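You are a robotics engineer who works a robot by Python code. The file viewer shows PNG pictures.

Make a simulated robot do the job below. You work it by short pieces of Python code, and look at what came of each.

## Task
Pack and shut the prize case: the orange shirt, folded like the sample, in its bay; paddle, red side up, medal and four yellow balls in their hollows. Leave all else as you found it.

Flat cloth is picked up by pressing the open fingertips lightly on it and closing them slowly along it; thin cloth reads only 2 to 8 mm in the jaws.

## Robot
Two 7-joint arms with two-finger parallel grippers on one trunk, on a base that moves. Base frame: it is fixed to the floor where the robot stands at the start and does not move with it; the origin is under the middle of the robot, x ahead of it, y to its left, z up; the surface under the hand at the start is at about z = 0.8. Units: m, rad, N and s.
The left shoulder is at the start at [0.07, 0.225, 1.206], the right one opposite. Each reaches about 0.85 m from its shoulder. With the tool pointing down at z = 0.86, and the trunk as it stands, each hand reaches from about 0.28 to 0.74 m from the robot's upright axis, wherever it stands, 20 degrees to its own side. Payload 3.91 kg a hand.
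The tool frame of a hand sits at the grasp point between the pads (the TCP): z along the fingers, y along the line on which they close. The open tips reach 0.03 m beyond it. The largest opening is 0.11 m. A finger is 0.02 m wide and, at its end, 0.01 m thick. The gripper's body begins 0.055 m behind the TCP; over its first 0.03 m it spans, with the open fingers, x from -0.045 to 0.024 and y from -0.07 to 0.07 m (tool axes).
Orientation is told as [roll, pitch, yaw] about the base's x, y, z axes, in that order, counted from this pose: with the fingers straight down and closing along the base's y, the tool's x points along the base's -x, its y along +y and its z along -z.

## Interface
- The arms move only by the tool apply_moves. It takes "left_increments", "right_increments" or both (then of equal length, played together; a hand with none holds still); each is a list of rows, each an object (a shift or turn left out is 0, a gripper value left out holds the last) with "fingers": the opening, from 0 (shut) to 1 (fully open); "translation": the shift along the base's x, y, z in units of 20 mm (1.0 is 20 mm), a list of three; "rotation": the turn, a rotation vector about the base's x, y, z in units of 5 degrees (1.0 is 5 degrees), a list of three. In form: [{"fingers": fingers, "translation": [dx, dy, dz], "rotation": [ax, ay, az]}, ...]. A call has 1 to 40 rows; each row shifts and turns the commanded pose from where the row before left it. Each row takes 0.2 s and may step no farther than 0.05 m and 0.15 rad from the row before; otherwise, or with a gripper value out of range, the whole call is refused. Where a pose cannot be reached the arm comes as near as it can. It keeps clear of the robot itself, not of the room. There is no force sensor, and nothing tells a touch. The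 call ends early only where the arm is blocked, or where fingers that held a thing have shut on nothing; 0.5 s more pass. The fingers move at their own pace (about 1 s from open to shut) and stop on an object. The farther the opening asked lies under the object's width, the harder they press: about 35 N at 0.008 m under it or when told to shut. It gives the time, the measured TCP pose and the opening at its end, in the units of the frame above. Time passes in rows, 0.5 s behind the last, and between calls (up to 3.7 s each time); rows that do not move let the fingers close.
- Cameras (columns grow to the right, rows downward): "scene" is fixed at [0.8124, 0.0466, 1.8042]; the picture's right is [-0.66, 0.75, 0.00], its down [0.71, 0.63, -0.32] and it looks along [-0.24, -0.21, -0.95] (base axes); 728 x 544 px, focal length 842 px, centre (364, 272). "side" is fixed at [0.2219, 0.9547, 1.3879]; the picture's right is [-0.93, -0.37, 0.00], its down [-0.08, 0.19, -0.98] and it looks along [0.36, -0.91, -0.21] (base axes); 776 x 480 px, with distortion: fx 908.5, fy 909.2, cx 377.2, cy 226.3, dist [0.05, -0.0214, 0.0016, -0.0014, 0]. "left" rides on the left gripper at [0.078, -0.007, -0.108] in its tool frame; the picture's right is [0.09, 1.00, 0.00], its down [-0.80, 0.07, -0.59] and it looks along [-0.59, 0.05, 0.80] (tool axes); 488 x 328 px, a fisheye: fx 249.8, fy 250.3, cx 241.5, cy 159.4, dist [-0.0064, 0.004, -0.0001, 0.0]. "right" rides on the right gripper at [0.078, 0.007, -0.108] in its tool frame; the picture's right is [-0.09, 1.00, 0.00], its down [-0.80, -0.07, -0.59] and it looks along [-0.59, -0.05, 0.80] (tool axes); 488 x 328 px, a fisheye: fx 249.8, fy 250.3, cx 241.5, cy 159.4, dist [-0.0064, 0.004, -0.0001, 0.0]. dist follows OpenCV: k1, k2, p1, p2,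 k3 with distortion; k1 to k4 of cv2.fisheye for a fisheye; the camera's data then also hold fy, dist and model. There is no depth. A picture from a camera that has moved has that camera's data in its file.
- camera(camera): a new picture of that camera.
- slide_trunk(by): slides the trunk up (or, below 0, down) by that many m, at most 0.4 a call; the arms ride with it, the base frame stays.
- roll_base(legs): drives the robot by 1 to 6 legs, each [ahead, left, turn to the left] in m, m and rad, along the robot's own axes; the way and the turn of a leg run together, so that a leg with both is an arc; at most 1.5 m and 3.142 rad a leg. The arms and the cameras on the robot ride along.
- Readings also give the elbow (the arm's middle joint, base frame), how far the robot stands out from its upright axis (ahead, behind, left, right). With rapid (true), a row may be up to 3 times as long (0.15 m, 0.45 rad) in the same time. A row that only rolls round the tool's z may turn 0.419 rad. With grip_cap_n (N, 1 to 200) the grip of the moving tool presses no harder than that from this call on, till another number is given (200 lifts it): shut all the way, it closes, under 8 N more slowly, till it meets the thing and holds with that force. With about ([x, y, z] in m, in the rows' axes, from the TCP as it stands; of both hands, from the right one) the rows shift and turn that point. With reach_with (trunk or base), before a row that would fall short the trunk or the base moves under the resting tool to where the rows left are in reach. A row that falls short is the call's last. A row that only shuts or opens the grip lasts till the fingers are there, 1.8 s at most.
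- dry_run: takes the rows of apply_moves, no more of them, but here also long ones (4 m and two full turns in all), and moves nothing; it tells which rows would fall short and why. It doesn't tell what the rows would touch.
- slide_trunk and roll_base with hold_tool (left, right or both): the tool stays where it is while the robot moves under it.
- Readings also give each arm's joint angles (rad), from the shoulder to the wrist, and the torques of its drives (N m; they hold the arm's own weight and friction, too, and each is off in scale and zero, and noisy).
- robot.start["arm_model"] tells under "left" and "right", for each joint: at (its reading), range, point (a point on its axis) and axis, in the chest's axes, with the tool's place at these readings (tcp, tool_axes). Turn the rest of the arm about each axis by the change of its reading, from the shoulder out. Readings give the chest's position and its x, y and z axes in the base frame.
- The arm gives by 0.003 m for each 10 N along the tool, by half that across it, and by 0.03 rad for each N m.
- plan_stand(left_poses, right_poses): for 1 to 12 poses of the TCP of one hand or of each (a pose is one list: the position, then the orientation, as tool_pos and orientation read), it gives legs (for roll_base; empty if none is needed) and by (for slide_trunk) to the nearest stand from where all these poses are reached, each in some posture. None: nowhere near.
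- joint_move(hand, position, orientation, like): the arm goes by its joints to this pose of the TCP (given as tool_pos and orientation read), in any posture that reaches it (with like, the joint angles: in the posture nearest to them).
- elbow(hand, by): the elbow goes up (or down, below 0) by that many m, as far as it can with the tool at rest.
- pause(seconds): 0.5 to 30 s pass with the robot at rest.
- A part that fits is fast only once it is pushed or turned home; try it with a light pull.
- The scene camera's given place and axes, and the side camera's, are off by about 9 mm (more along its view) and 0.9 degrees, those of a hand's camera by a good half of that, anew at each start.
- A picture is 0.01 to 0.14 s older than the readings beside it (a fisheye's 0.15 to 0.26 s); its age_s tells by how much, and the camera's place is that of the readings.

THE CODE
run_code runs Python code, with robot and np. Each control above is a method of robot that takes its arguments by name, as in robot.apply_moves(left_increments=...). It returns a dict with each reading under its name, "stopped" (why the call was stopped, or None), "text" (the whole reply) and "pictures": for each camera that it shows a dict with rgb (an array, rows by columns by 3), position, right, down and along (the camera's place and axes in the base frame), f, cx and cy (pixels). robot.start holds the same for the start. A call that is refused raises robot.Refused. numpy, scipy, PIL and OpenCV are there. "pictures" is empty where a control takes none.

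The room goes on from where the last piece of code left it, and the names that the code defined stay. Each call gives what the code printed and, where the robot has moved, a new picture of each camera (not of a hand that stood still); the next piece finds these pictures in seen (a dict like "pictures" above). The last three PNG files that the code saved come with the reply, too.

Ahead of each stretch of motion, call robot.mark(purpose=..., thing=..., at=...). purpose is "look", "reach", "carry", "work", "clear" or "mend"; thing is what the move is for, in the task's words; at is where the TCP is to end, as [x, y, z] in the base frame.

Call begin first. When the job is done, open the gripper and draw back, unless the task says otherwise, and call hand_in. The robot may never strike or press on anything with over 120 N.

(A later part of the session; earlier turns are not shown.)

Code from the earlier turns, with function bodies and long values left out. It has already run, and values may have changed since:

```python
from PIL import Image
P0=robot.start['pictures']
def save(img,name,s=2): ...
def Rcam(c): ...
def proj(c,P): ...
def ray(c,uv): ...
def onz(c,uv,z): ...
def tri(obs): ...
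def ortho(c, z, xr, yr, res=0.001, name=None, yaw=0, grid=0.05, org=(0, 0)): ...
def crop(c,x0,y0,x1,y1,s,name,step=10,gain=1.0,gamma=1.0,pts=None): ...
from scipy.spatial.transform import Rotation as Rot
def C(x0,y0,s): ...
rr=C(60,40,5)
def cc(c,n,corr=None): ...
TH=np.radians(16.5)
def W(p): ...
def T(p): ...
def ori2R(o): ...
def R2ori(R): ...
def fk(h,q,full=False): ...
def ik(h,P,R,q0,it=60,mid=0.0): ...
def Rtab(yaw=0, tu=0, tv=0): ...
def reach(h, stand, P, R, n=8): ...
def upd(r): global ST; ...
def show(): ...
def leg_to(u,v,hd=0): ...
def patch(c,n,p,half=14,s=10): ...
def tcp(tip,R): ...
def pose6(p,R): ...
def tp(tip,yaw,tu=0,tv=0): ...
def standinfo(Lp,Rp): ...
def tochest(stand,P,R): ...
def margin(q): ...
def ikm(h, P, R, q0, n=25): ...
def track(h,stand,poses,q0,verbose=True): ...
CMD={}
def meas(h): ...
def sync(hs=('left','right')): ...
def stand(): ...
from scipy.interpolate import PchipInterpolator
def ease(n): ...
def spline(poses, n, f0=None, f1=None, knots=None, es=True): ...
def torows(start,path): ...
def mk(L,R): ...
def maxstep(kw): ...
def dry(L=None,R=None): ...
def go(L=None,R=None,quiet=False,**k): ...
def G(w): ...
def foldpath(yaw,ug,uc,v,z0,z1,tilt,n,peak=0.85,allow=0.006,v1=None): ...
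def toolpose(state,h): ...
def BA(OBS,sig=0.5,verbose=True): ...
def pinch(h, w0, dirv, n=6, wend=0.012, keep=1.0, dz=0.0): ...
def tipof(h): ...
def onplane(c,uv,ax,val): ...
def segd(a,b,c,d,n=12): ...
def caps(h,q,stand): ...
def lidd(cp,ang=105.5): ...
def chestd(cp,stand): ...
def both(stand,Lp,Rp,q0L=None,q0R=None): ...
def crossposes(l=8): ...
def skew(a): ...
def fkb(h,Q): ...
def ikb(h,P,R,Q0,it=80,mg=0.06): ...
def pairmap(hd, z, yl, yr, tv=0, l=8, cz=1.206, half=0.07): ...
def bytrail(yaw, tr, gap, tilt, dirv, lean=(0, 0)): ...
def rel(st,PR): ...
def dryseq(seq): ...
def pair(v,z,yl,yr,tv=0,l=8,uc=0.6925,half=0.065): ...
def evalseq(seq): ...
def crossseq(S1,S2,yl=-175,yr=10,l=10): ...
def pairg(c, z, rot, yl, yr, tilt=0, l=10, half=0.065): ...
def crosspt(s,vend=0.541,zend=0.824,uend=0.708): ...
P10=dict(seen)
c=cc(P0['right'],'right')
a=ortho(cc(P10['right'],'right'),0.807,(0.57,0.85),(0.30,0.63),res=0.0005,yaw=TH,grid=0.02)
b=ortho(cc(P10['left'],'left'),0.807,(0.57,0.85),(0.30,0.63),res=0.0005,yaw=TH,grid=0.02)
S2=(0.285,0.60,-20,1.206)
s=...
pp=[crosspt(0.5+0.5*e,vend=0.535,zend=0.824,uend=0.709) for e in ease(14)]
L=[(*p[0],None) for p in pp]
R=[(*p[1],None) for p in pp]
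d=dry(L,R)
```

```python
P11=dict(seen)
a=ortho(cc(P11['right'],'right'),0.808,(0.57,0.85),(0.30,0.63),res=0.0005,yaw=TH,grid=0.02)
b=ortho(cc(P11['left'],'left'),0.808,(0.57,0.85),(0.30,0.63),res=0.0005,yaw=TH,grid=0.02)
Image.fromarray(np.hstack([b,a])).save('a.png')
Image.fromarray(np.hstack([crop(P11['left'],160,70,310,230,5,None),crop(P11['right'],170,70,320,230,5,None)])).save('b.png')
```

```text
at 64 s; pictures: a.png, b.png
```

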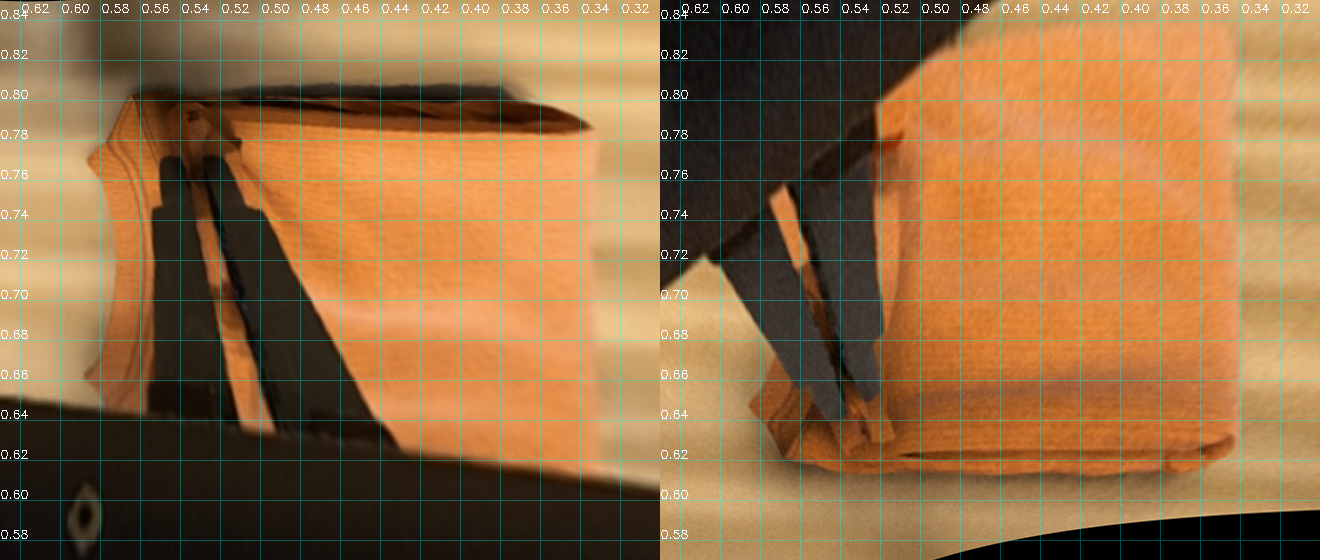

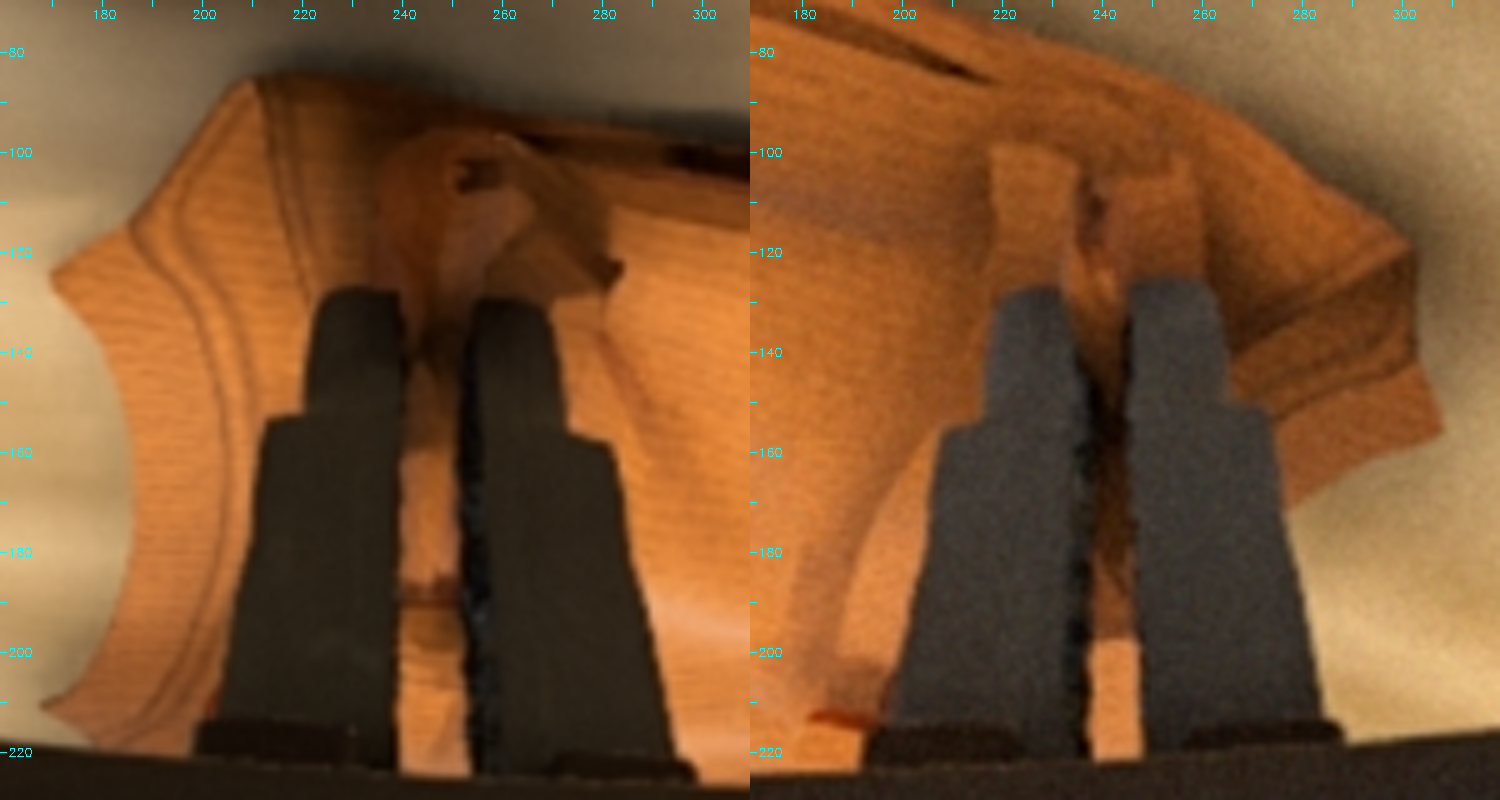

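```python
from scipy.optimize import brentq
def lowz(R,gap,side):
    # lowest corner of a fingertip relative to the tips' centre; side=+1: finger toward +v
    s=np.sign(R[1,1])*side
    return min((R@np.array([x,s*y,0]))[2] for x in (-0.009,0.009) for y in (gap/2,gap/2+0.007))
def stackpose(yaw,lean,inner,gap,zout,dz):
    f=lambda tv: lowz(Rtab(yaw,lean,tv),gap,-1)-lowz(Rtab(yaw,lean,tv),gap,1)-dz
    tv=brentq(f,-35,10); R=Rtab(yaw,lean,tv); y=R[:,1]*np.sign(R[1,1])
    c=np.array([inner[0],inner[1],0])+y*gap/2; c[2]=zout-lowz(R,gap,1)
    return tcp(c,R),R,tv
sync()
IL,IR=(0.776,0.516),(0.655,0.519)
l1=stackpose(-178,-10,IL,0.057,0.818,0.007); r1=stackpose(22,10,IR,0.057,0.818,0.007)
l2=stackpose(-178,-10,IL,0.057,0.8003,0.007); r2=stackpose(22,10,IR,0.057,0.8003,0.007)
print(l1[2],r1[2],l2[0],r2[0])
L=spline([CMD['left'],l1[:2]],4,f1=G(0.057))+spline([l1[:2],l2[:2]],4)
R=spline([CMD['right'],r1[:2]],4,f1=G(0.057))+spline([r1[:2],r2[:2]],4)
gs=np.linspace(0.057,0.017,8)[1:]
LC=[(*stackpose(-178,-10,IL,g,0.8003,0.007)[:2],G(g)) for g in gs]; RC=[(*stackpose(22,10,IR,g,0.8003,0.007)[:2],G(g)) for g in gs]
LC+=[(*LC[-1][:2],0.0)]*2; RC+=[(*RC[-1][:2],0.0)]*2
d=dry(L+LC,R+RC)
robot.mark(purpose='reach',thing='folded orange shirt, collar end',at=W([0.71,0.545,0.835]).tolist())
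if 'every row' in d['text']: r=go(L,R)
```

```text
-6.630448480076843 -2.744761673463899 [0.78022992 0.5477234  0.83511714] [0.63927646 0.54672043 0.83497907]
every row is in reach
left at [0.7811 0.5479 0.8375] err mm [0.9 0.2 2.4] deg [-0.5 -0.5  0. ] gap 0.0568 q [1.758, 0.485, -2.218, 1.585, -0.902, 0.335, -0.079] tq [14.2, -0.92, 4.6, -1.24, -0.43, 0.38, 0.08]
right at [0.6394 0.5479 0.8379] err mm [0.2 1.1 2.9] deg [-0.7 -0.4 -0.1] gap 0.0572 q [1.689, -0.119, -2.03, 1.778, -1.134, -0.162, 2.71] tq [10.69, 0.24, 4.2, -0.83, 0.43, 0.31, 0.09]
at 67 s; pictures: scene, right, left, side
```

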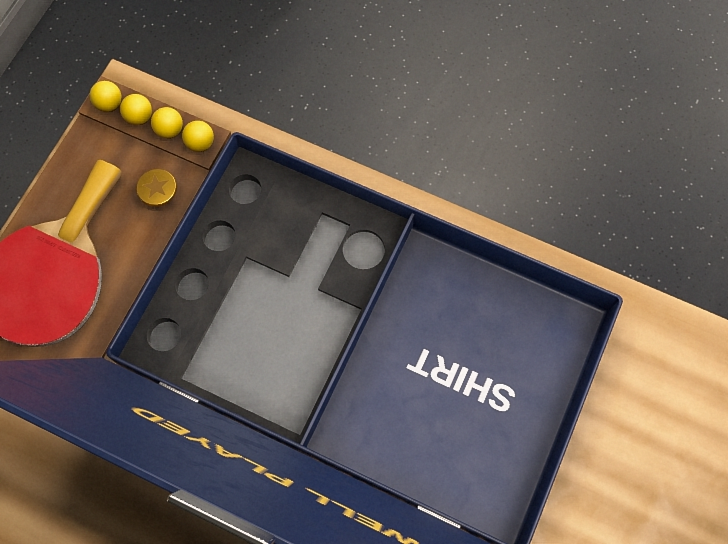

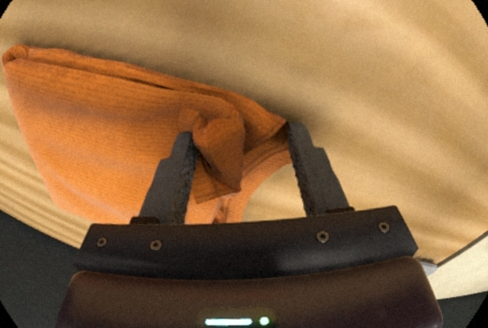

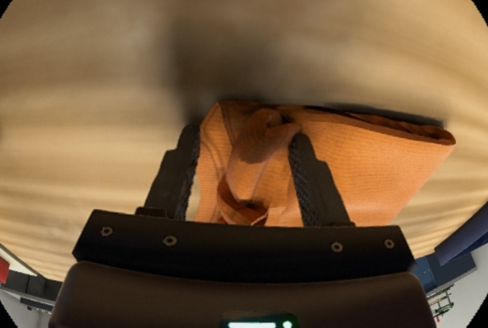

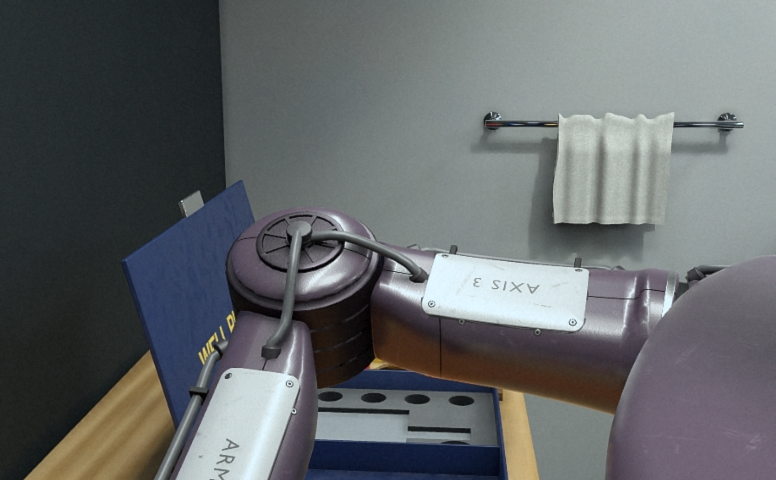

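```python
P12=dict(seen)
Image.fromarray(np.hstack([crop(P12['left'],160,80,330,230,4,None,gamma=0.7),crop(P12['right'],160,80,330,230,4,None,gamma=0.7)])).save('b.png')
a=ortho(cc(P12['right'],'right'),0.803,(0.59,0.83),(0.46,0.63),res=0.0003,yaw=TH,grid=0.02)
b=ortho(cc(P12['left'],'left'),0.803,(0.59,0.83),(0.46,0.63),res=0.0003,yaw=TH,grid=0.02)
Image.fromarray(np.hstack([b,a])).save('a.png')
```

```text
at 67 s; pictures: b.png, a.png
```

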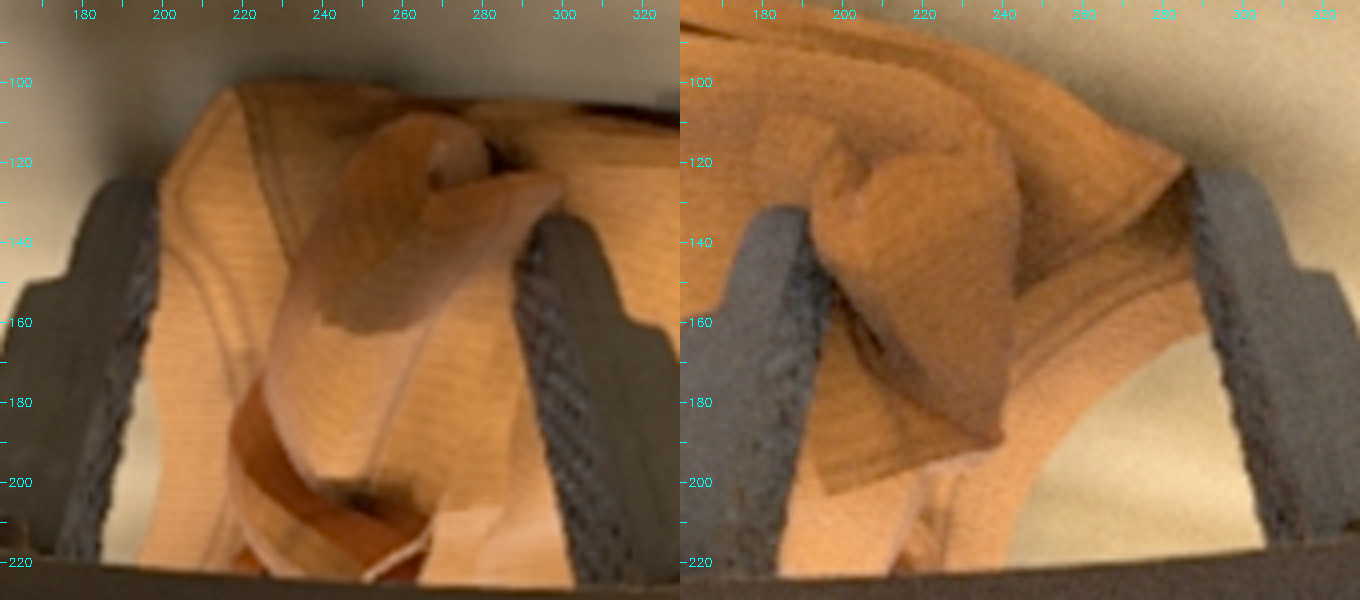

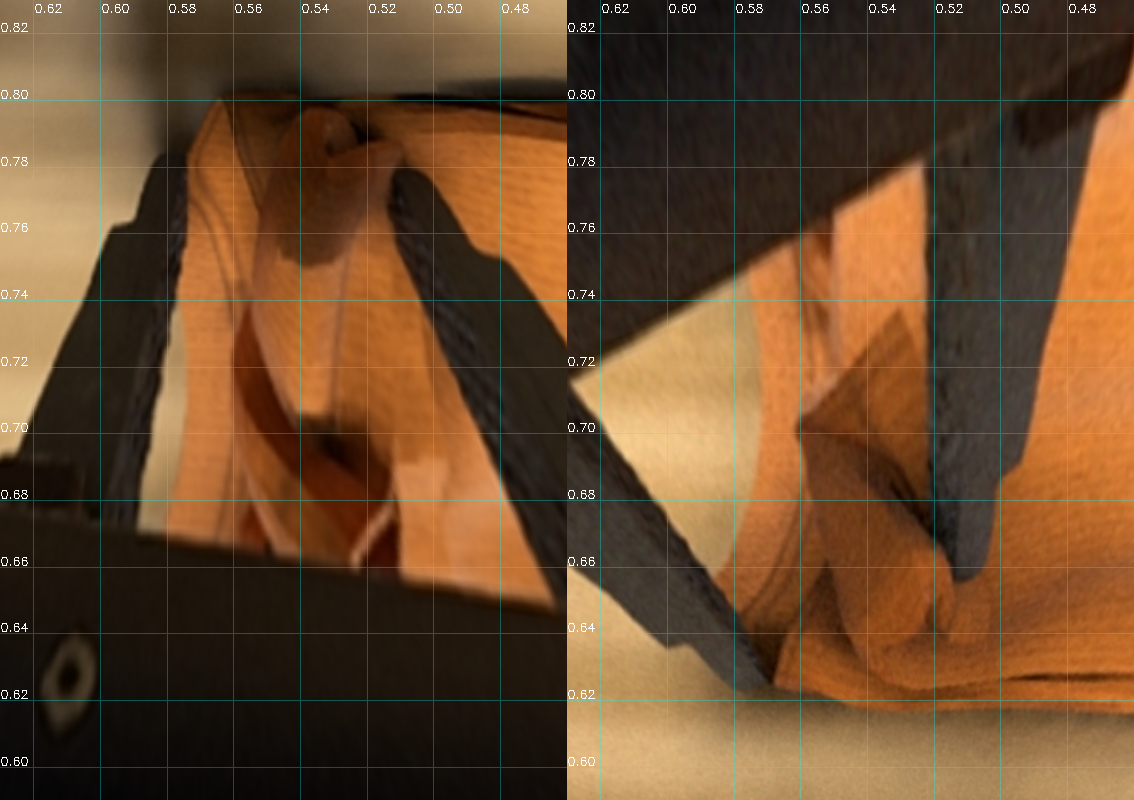

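```python
robot.mark(purpose='reach',thing='folded orange shirt: pinch all layers',at=W([0.71,0.53,0.835]).tolist())
gs=np.linspace(0.057,0.018,9)[1:]
LC=[(*stackpose(-178,-10,IL,g,0.7995,0.008)[:2],G(g)) for g in gs]; RC=[(*stackpose(22,10,IR,g,0.7995,0.008)[:2],G(g)) for g in gs]
LC+=[(*LC[-1][:2],0.0)]*2; RC+=[(*RC[-1][:2],0.0)]*2
d=dry(LC,RC)
if 'every row' in d['text']: r=go(LC,RC)
```

```text
every row is in reach
left at [0.7822 0.5332 0.8382] err mm [ 1.3 -1.   4.1] deg [-0.4 -0.  -0.2] gap 0.0103 q [1.71, 0.618, -2.175, 1.635, -0.742, 0.318, -0.154] tq [13.54, 0.01, 4.23, -1.11, -0.2, -0.06, 0.02]
right at [0.6473 0.5364 0.8377] err mm [0.8 1.4 4.2] deg [-0.5 -0.9 -0.3] gap 0.0087 q [1.716, -0.307, -2.073, 1.639, -1.306, -0.087, 2.754] tq [7.94, -0.67, 3.88, 0.31, 0.48, 0.96, 0.08]
at 70 s; pictures: scene, right, left, side
```

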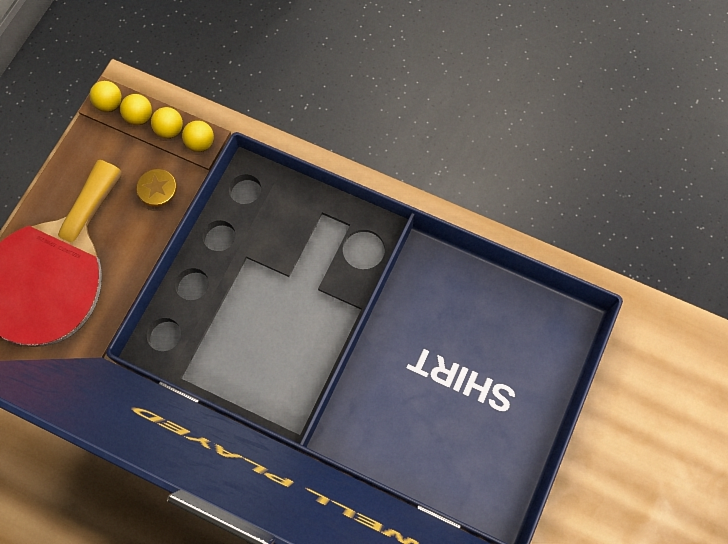

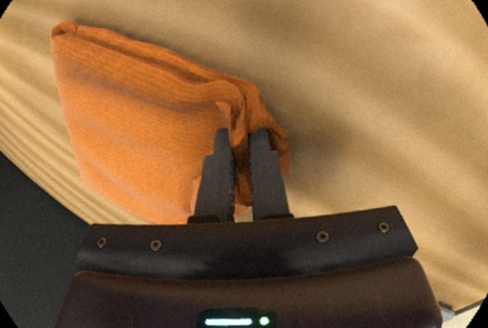

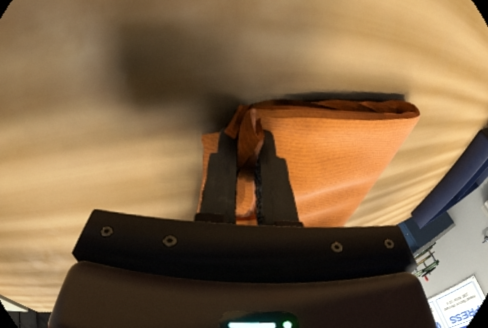

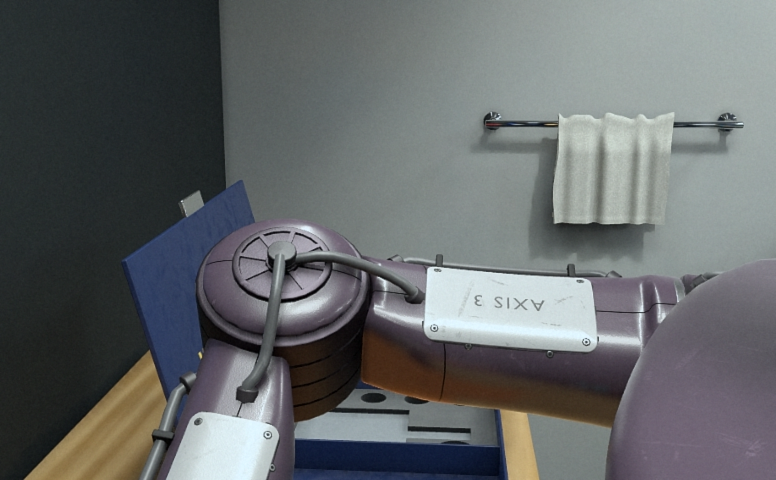

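```python
robot.mark(purpose='carry',thing='folded orange shirt',at=W([0.65,-0.157,0.86]).tolist())
tl,tr=tipof('left'),tipof('right'); print(tl,tr)
l=tp((tl[0],0.485,0.875),-178,-10,-12); rr_=tp((tr[0],0.487,0.875),22,10,-9)
L=spline([CMD['left'],tp((tl[0],tl[1]-0.003,0.825),-178,-10,-17),l],7); R=spline([CMD['right'],tp((tr[0],tr[1]-0.003,0.825),22,10,-14),rr_],7)
d=dry(L,R)
if 'every row' in d['text']: r=go(L,R)
```

```text
[0.77569068 0.52452115 0.80619897] [0.65167976 0.52685376 0.80507566]
every row is in reach
left at [0.7812 0.4904 0.9043] err mm [ 0.3 -0.7  0.4] deg [-0.1 -0.2 -0.1] gap 0.0097 q [1.847, 0.442, -2.115, 1.587, -0.932, 0.424, -0.007] tq [17.52, 0.16, 7.03, -2.65, 0.24, 0.33, 0.06]
right at [0.6469 0.4918 0.9038] err mm [ 0.5  0.2 -0.4] deg [-0.  -0.2 -0.1] gap 0.0082 q [1.857, 0.007, -1.953, 1.906, -1.271, -0.04, 2.693] tq [12.97, 0.44, 6.89, -1.9, -0.33, 0.04, -0.05]
at 73 s; pictures: scene, right, left, side
```

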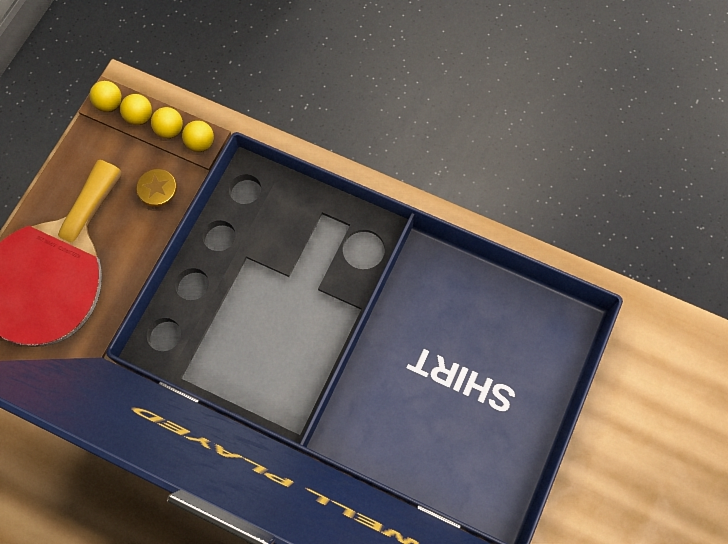

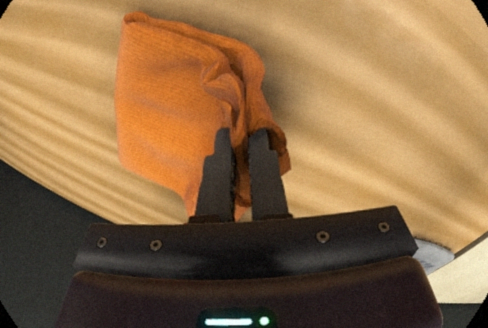

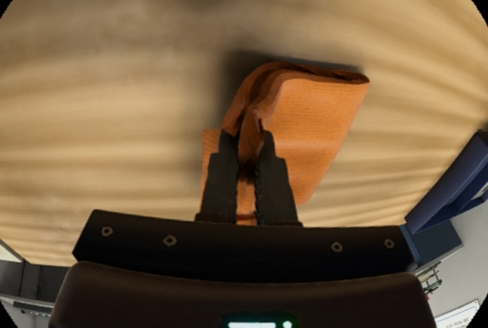

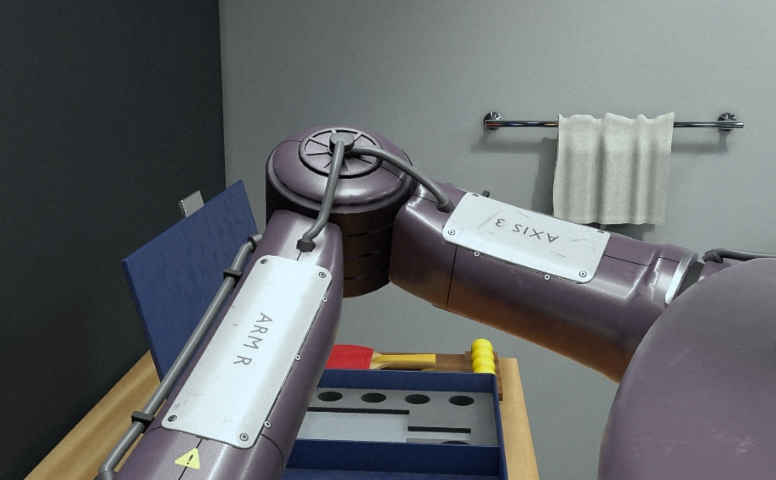

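```python
st=stand(); hd=st[2]; S3=(0.10,-0.19,0,1.206)
Rs=Rot.from_euler('z',hd,degrees=True).as_matrix()
cend=(Rs@[0.365,0.033,0])[:2]+st[:2]; print(cend)
keys=[pairg((0.7137,0.425),0.945,0,-178,22,-5,10,0.0625),pairg((0.71,0.375),1.01,0,-178,20,0,10,0.063),pairg((0.695,0.385),1.065,12,-178,18,0,10,0.063),pairg((0.665,0.45),1.08,42,-178,16,0,10,0.063),pairg(cend,1.08,90+hd,-178,14,0,10,0.063)]
kn=[0,0.09,0.17,0.26,0.42,0.58]
# the pair is interpolated by its own parameters so that the hands keep their distance
par=np.array([[0.7137,0.486,0.875,0,22,-10.5],[0.7137,0.425,0.945,0,22,-5],[0.71,0.375,1.01,0,20,0],[0.695,0.385,1.065,12,18,0],[0.665,0.45,1.08,42,16,0],[cend[0],cend[1],1.08,90+hd,14,0]])
X=PchipInterpolator(np.array(kn)/kn[-1],par)(ease(28))
pp=[pairg((x[0],x[1]),x[2],x[3],-178,x[4],x[5],10,0.063) for x in X]
L=[(*p[0],None) for p in pp]; R=[(*p[1],None) for p in pp]
print(maxstep(mk(L,R)))
s=[(st,*p) for p in pp[3::4]]+[(S3,*pairg((u,-0.157),z,90,-178,14,t,10,0.063)) for u,z,t in ((0.45,1.0,0),(0.55,0.92,3),(0.625,0.83,-8),(0.69,0.825,12))]
d=dryseq(s); d2=dry(L,R)
if 'every row' in d['text'] and 'every row' in d2['text']: r=go(L,R)
```

```text
[0.63654861 0.50221461]
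{'left_increments': (np.float64(0.026), np.float64(0.088), 28), 'right_increments': (np.float64(0.026), np.float64(0.083), 28)}
every row is in reach
every row is in reach
left at [0.6611 0.5661 1.1095] err mm [ 0.8 -0.1 -0. ] deg [ 0.2  0.1 -0.5] gap 0.0093 q [2.368, 0.74, -1.848, 2.196, -1.251, 0.646, 1.555] tq [11.4, -1.97, 5.32, -5.29, -0.18, 0.33, 0.15]
right at [0.6128 0.4384 1.1088] err mm [-0.   0.1 -0.7] deg [-0.   0.  -0.2] gap 0.0082 q [2.361, 0.546, -1.831, 2.128, -1.134, 0.639, 1.459] tq [11.11, -0.49, 6.26, -5.17, 0.18, 0.01, -0.1]
at 79 s; pictures: scene, right, left, side
```

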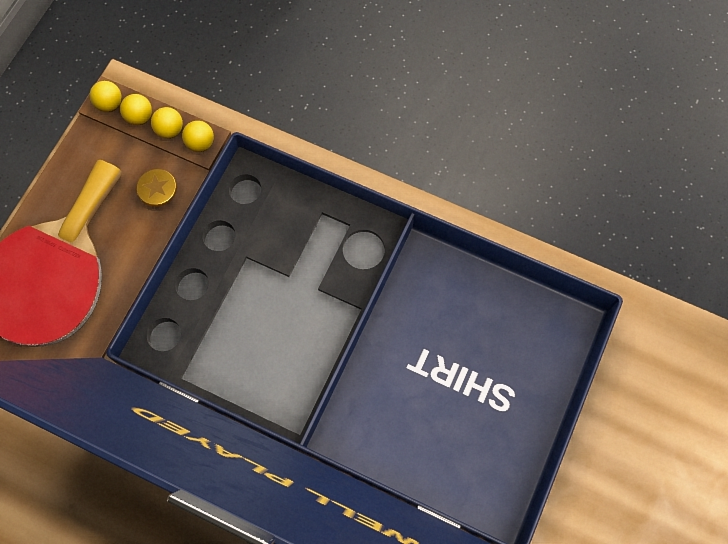

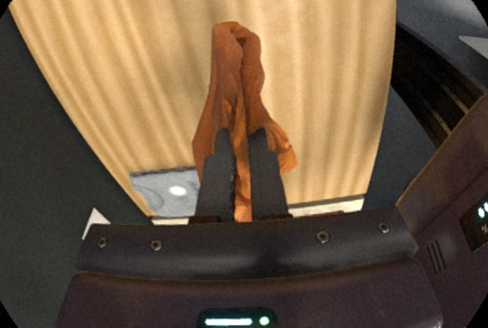

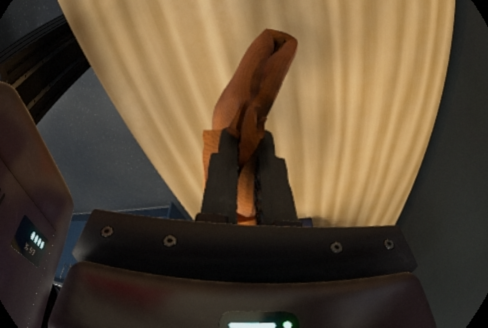

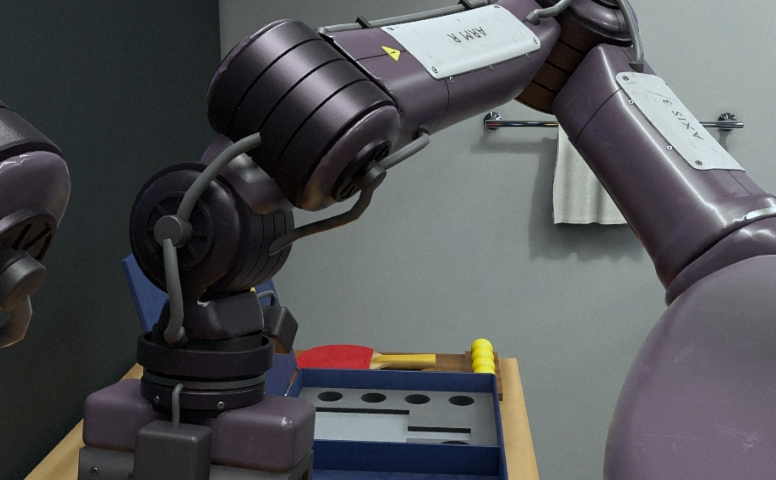

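```python
r=upd(robot.roll_base(legs=[leg_to(*S3[:3])])); show(); sync()
```

```text
left T pos [ 0.4679 -0.0896  1.1093] ori [ -0.6  -9.8 -88.7] gap 0.0093 q [2.367, 0.742, -1.848, 2.194, -1.251, 0.646, 1.557] elb [0.34 0.23 1.37]
right T pos [ 0.4659 -0.226   1.1087] ori [ -2.5  -9.7 103.4] gap 0.008 q [2.361, 0.548, -1.831, 2.128, -1.134, 0.637, 1.459] elb [ 0.36 -0.55  1.39]
base [ 0.1007 -0.1857] -0.46 chest z 1.2065 t 84.1
at 84 s; pictures: scene, right, left, side
```

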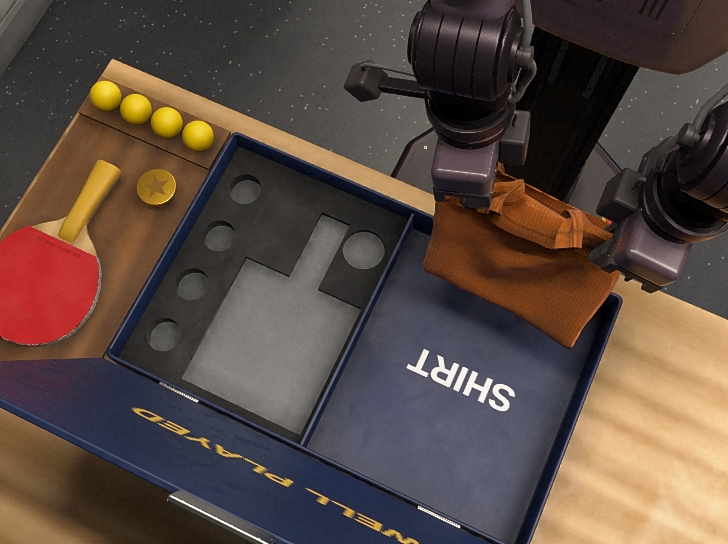

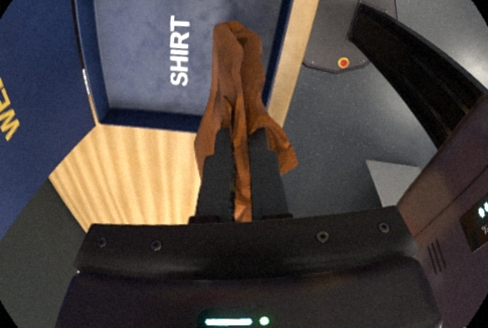

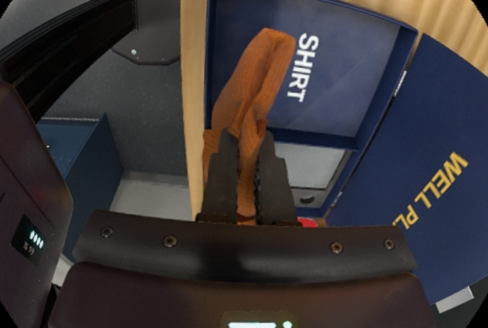

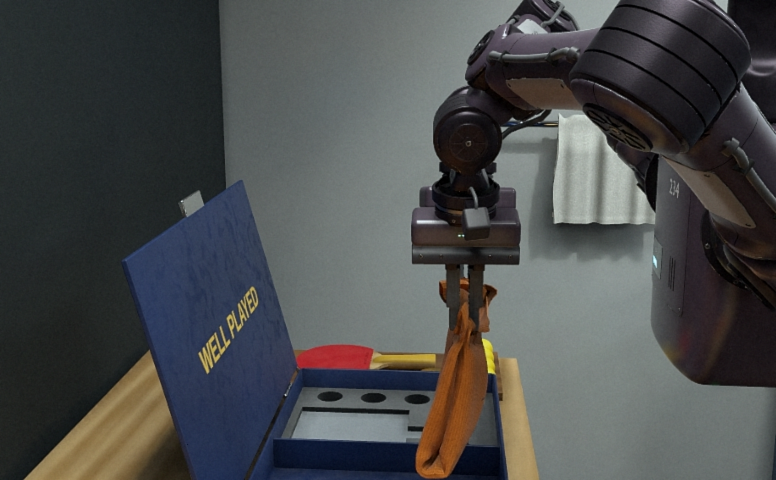

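```python
P13=dict(seen)
c={n:cc(P13[n],n) for n in P13}
p,e=tri([(c['scene'],(571,346)),(c['side'],(428,474)),(c['left'],(284,35))]); print('left bottom',T(p),e)
p,e=tri([(c['scene'],(425,268)),(c['right'],(224,24))]); print('right bottom',T(p),e)
Image.fromarray(np.hstack([crop(P13['scene'],400,150,640,370,4,None,step=20,gamma=0.8),crop(P13['side'],400,260,520,480,4,None,step=20,gamma=0.8)])).save('a.png')
a=ortho(c['right'],0.804,(0.38,0.78),(-0.32,0.02),res=0.0005,yaw=TH,grid=0.02)
b=ortho(c['left'],0.804,(0.38,0.78),(-0.32,0.02),res=0.0005,yaw=TH,grid=0.02)
Image.fromarray(np.hstack([b,a])).save('b.png')
```

```text
left bottom [ 0.50649089 -0.06897978  0.91694577] [array([-0.6, -3.7]), array([-2.8,  0.2]), array([ 0.5, -1.6])]
right bottom [ 0.49342891 -0.24493287  0.90938244] [array([ 0.5, -0.2]), array([-0.3, -0.4])]
at 84 s; pictures: a.png, b.png
```

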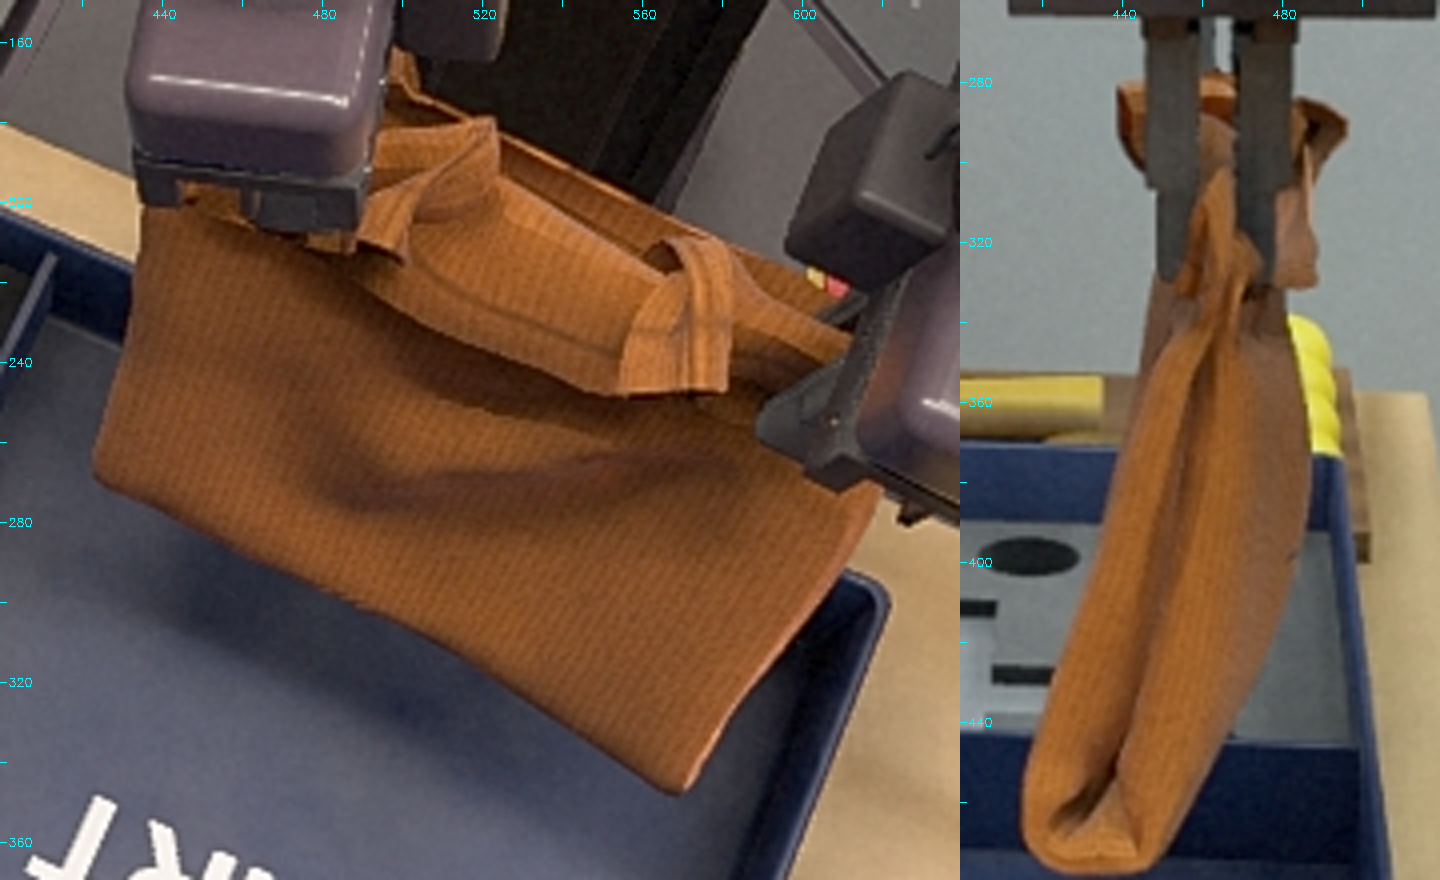

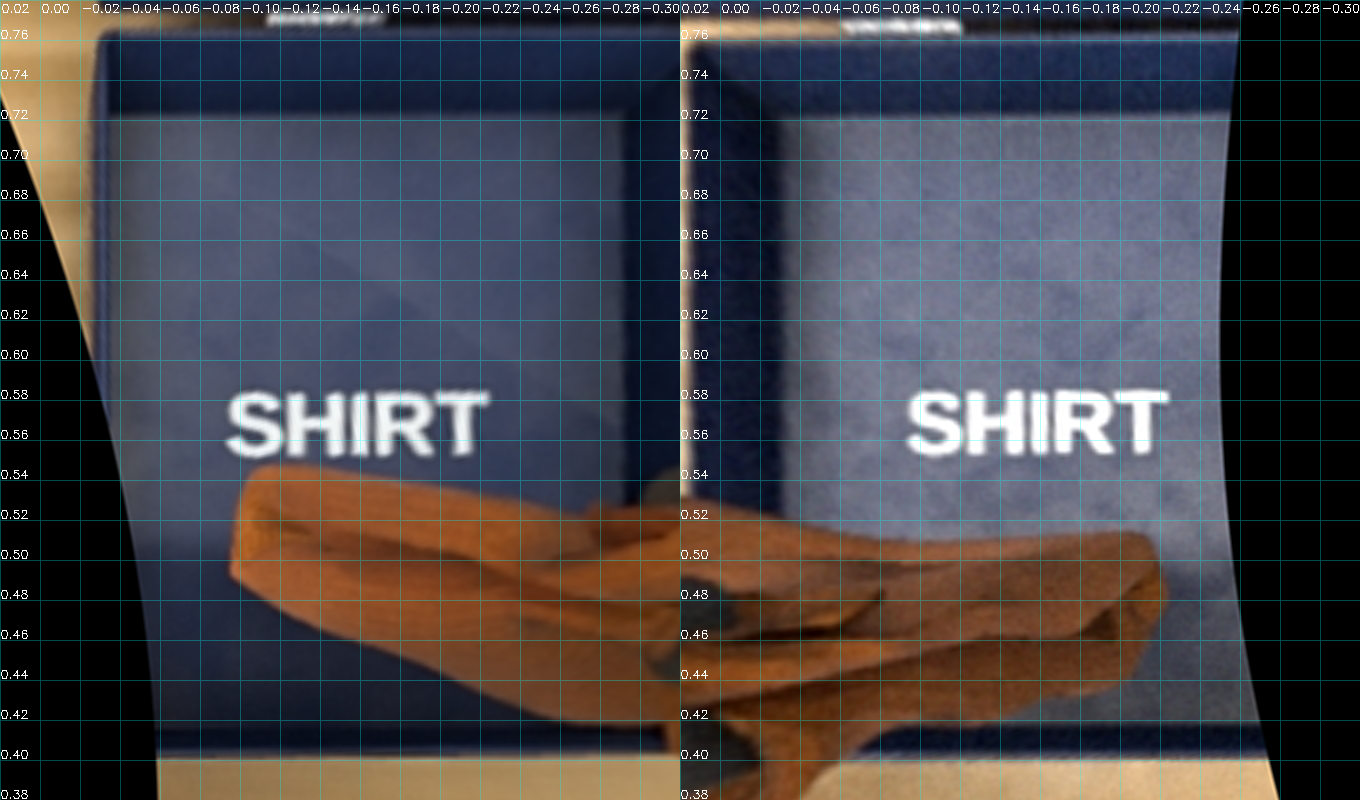

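```python
par=np.array([[0.467,1.079,0],[0.438,1.025,0],[0.427,0.992,0],[0.433,0.979,0],[0.47,0.964,2],[0.515,0.935,4]])
d_=np.concatenate([[0],np.cumsum(np.linalg.norm(np.diff(par[:,:2],axis=0),axis=1))])
X=PchipInterpolator(d_/d_[-1],par)(ease(16))
pp=[pairg((x[0],-0.159),x[1],90,-178,14-4*i/15,x[2],10,0.063) for i,x in enumerate(X)]
L=[(*p[0],None) for p in pp]; R=[(*p[1],None) for p in pp]
d=dry(L,R)
if 'every row' in d['text']: r=go(L,R)
```

```text
every row is in reach
left at [ 0.5169 -0.0904  0.964 ] err mm [-0.2  0.4 -0.5] deg [-0.1 -0.1  0.1] gap 0.0091 q [2.039, 0.642, -2.061, 2.025, -1.066, 0.346, 1.431] tq [14.76, -0.08, 6.85, -2.09, -0.07, 0.26, 0.24]
right at [ 0.5172 -0.2274  0.9641] err mm [ 0.2 -0.2 -0.4] deg [-0.1 -0.3  0.1] gap 0.008 q [2.049, 0.442, -2.059, 1.953, -0.983, 0.374, 1.351] tq [15.63, 0.02, 7.57, -2.4, 0.18, 0.01, 0.08]
at 88 s; pictures: scene, right, left, side
```

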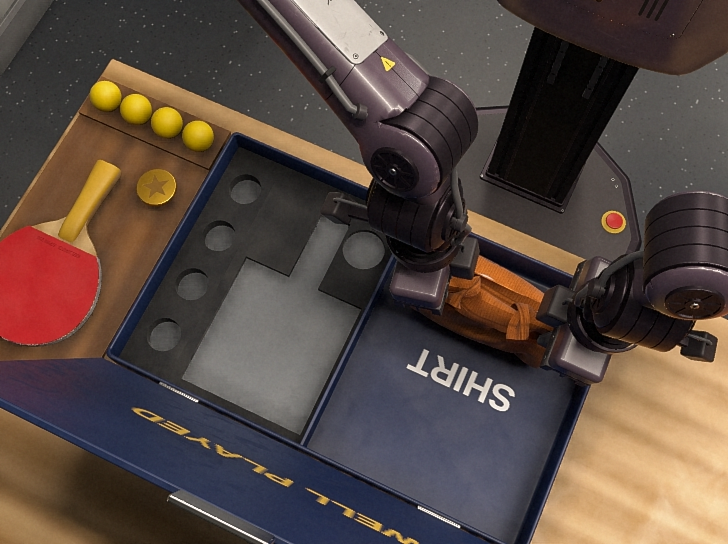

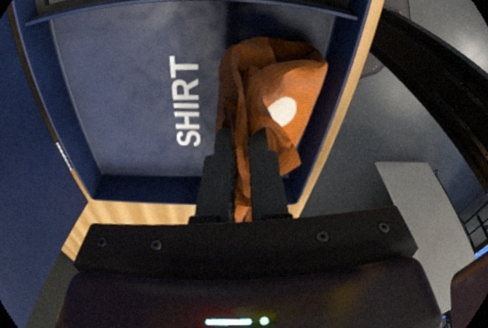

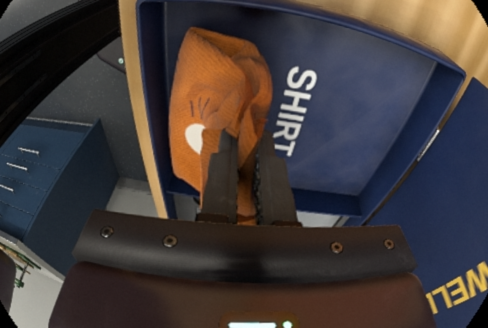

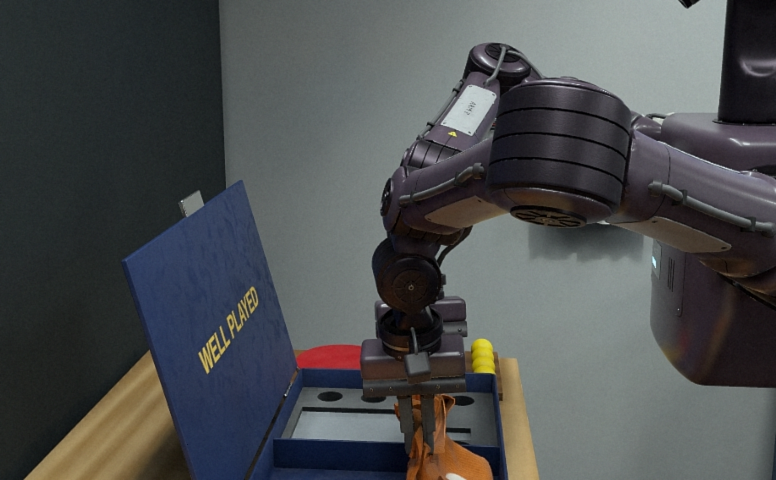

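```python
P14=dict(seen)
Image.fromarray(np.hstack([crop(P14['left'],140,10,310,220,4,None,step=20,gamma=0.8),crop(P14['right'],190,10,360,220,4,None,step=20,gamma=0.8)])).save('a.png')
c={n:cc(P14[n],n) for n in P14}
a=ortho(c['right'],0.82,(0.38,0.62),(-0.32,0.02),res=0.0005,yaw=TH,grid=0.02)
b=ortho(c['left'],0.82,(0.38,0.62),(-0.32,0.02),res=0.0005,yaw=TH,grid=0.02)
Image.fromarray(np.hstack([b,a])).save('b.png')
```

```text
at 88 s; pictures: a.png, b.png
```

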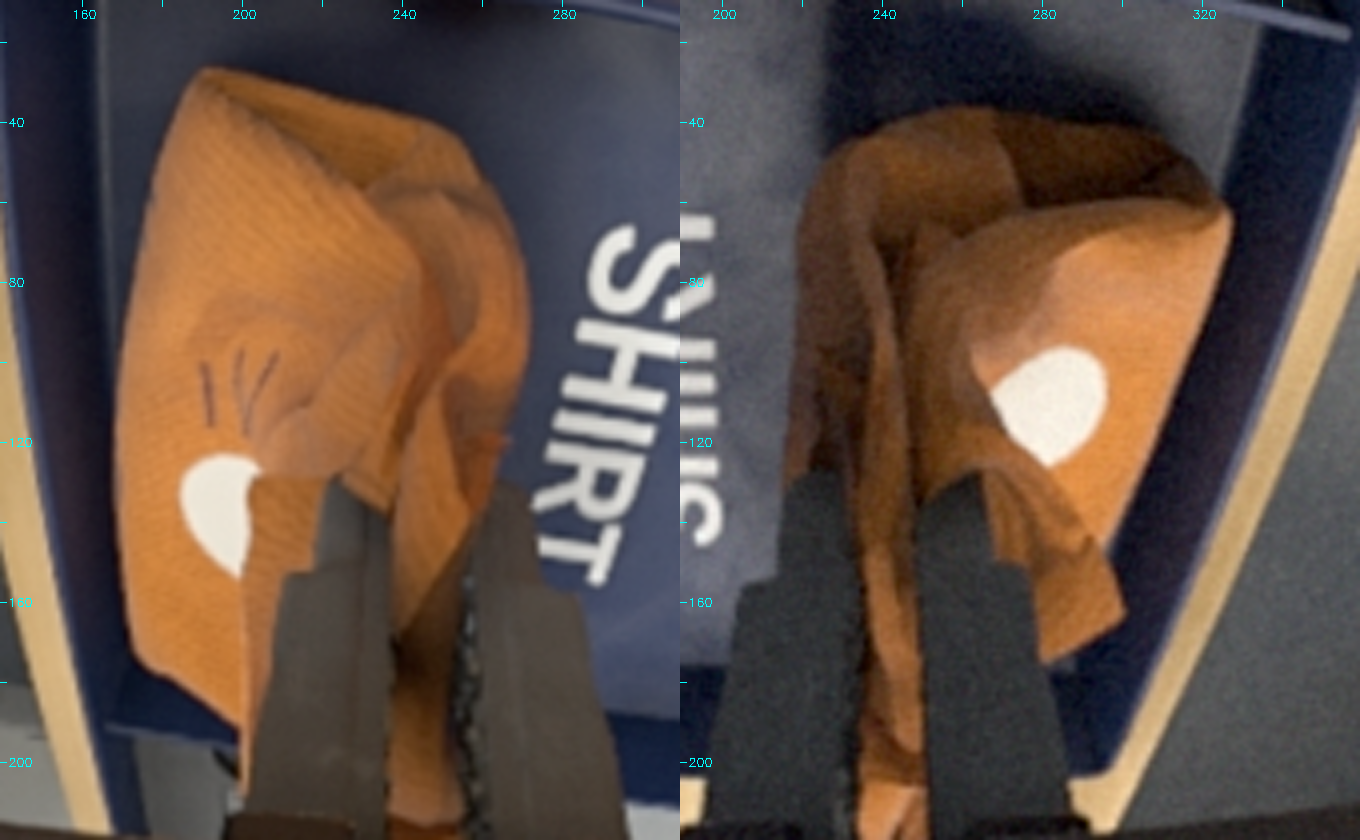

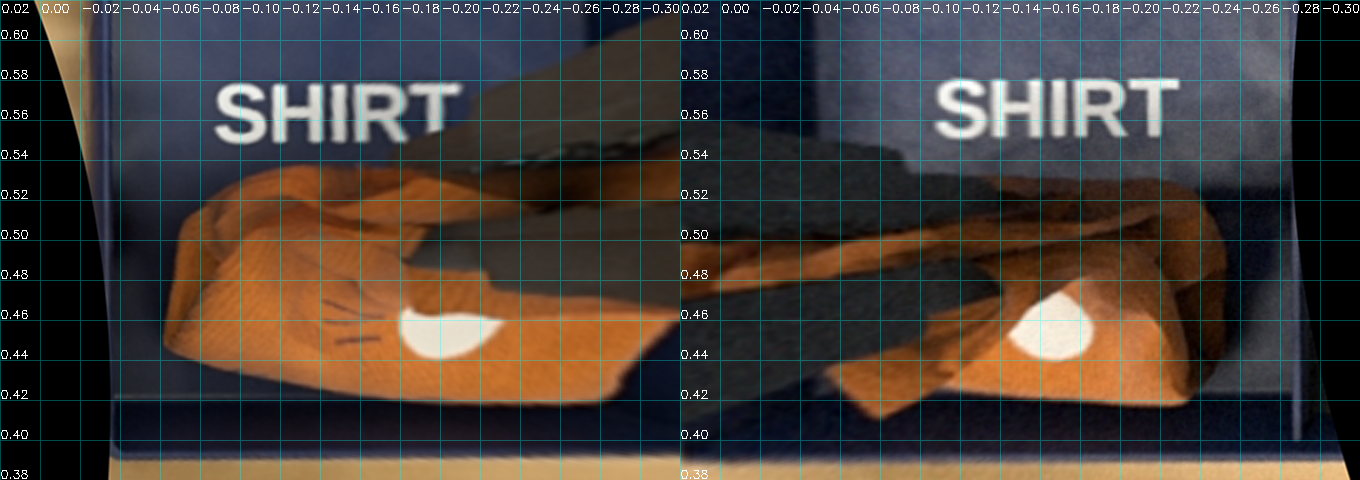

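```python
par=np.array([[0.515,0.935,4],[0.56,0.90,5],[0.598,0.862,7],[0.62,0.834,8]])
d_=np.concatenate([[0],np.cumsum(np.linalg.norm(np.diff(par[:,:2],axis=0),axis=1))])
X=PchipInterpolator(d_/d_[-1],par)(ease(10))
pp=[pairg((x[0],-0.159),x[1],90,-178,10-3*i/9,x[2],10,0.063+0.002*i/9) for i,x in enumerate(X)]
L=[(*p[0],None) for p in pp]; R=[(*p[1],None) for p in pp]
d=dry(L,R)
if 'every row' in d['text']: r=go(L,R)
```

```text
every row is in reach
left at [ 0.6233 -0.0886  0.8629] err mm [-0.8  0.2 -0.4] deg [-0.1 -0.   0.2] gap 0.0091 q [1.777, 0.374, -2.196, 1.424, -0.951, 0.466, 1.152] tq [18.95, 1.1, 5.86, -2.65, -0.3, 0.1, 0.22]
right at [ 0.6237 -0.2288  0.8633] err mm [-0.4  0.4  0. ] deg [ 0.1 -0.   0.1] gap 0.0082 q [1.78, 0.204, -2.215, 1.353, -0.894, 0.513, 1.105] tq [18.96, -0.37, 6.47, -3.24, -0.1, 0.02, 0.09]
at 91 s; pictures: scene, right, left, side
```

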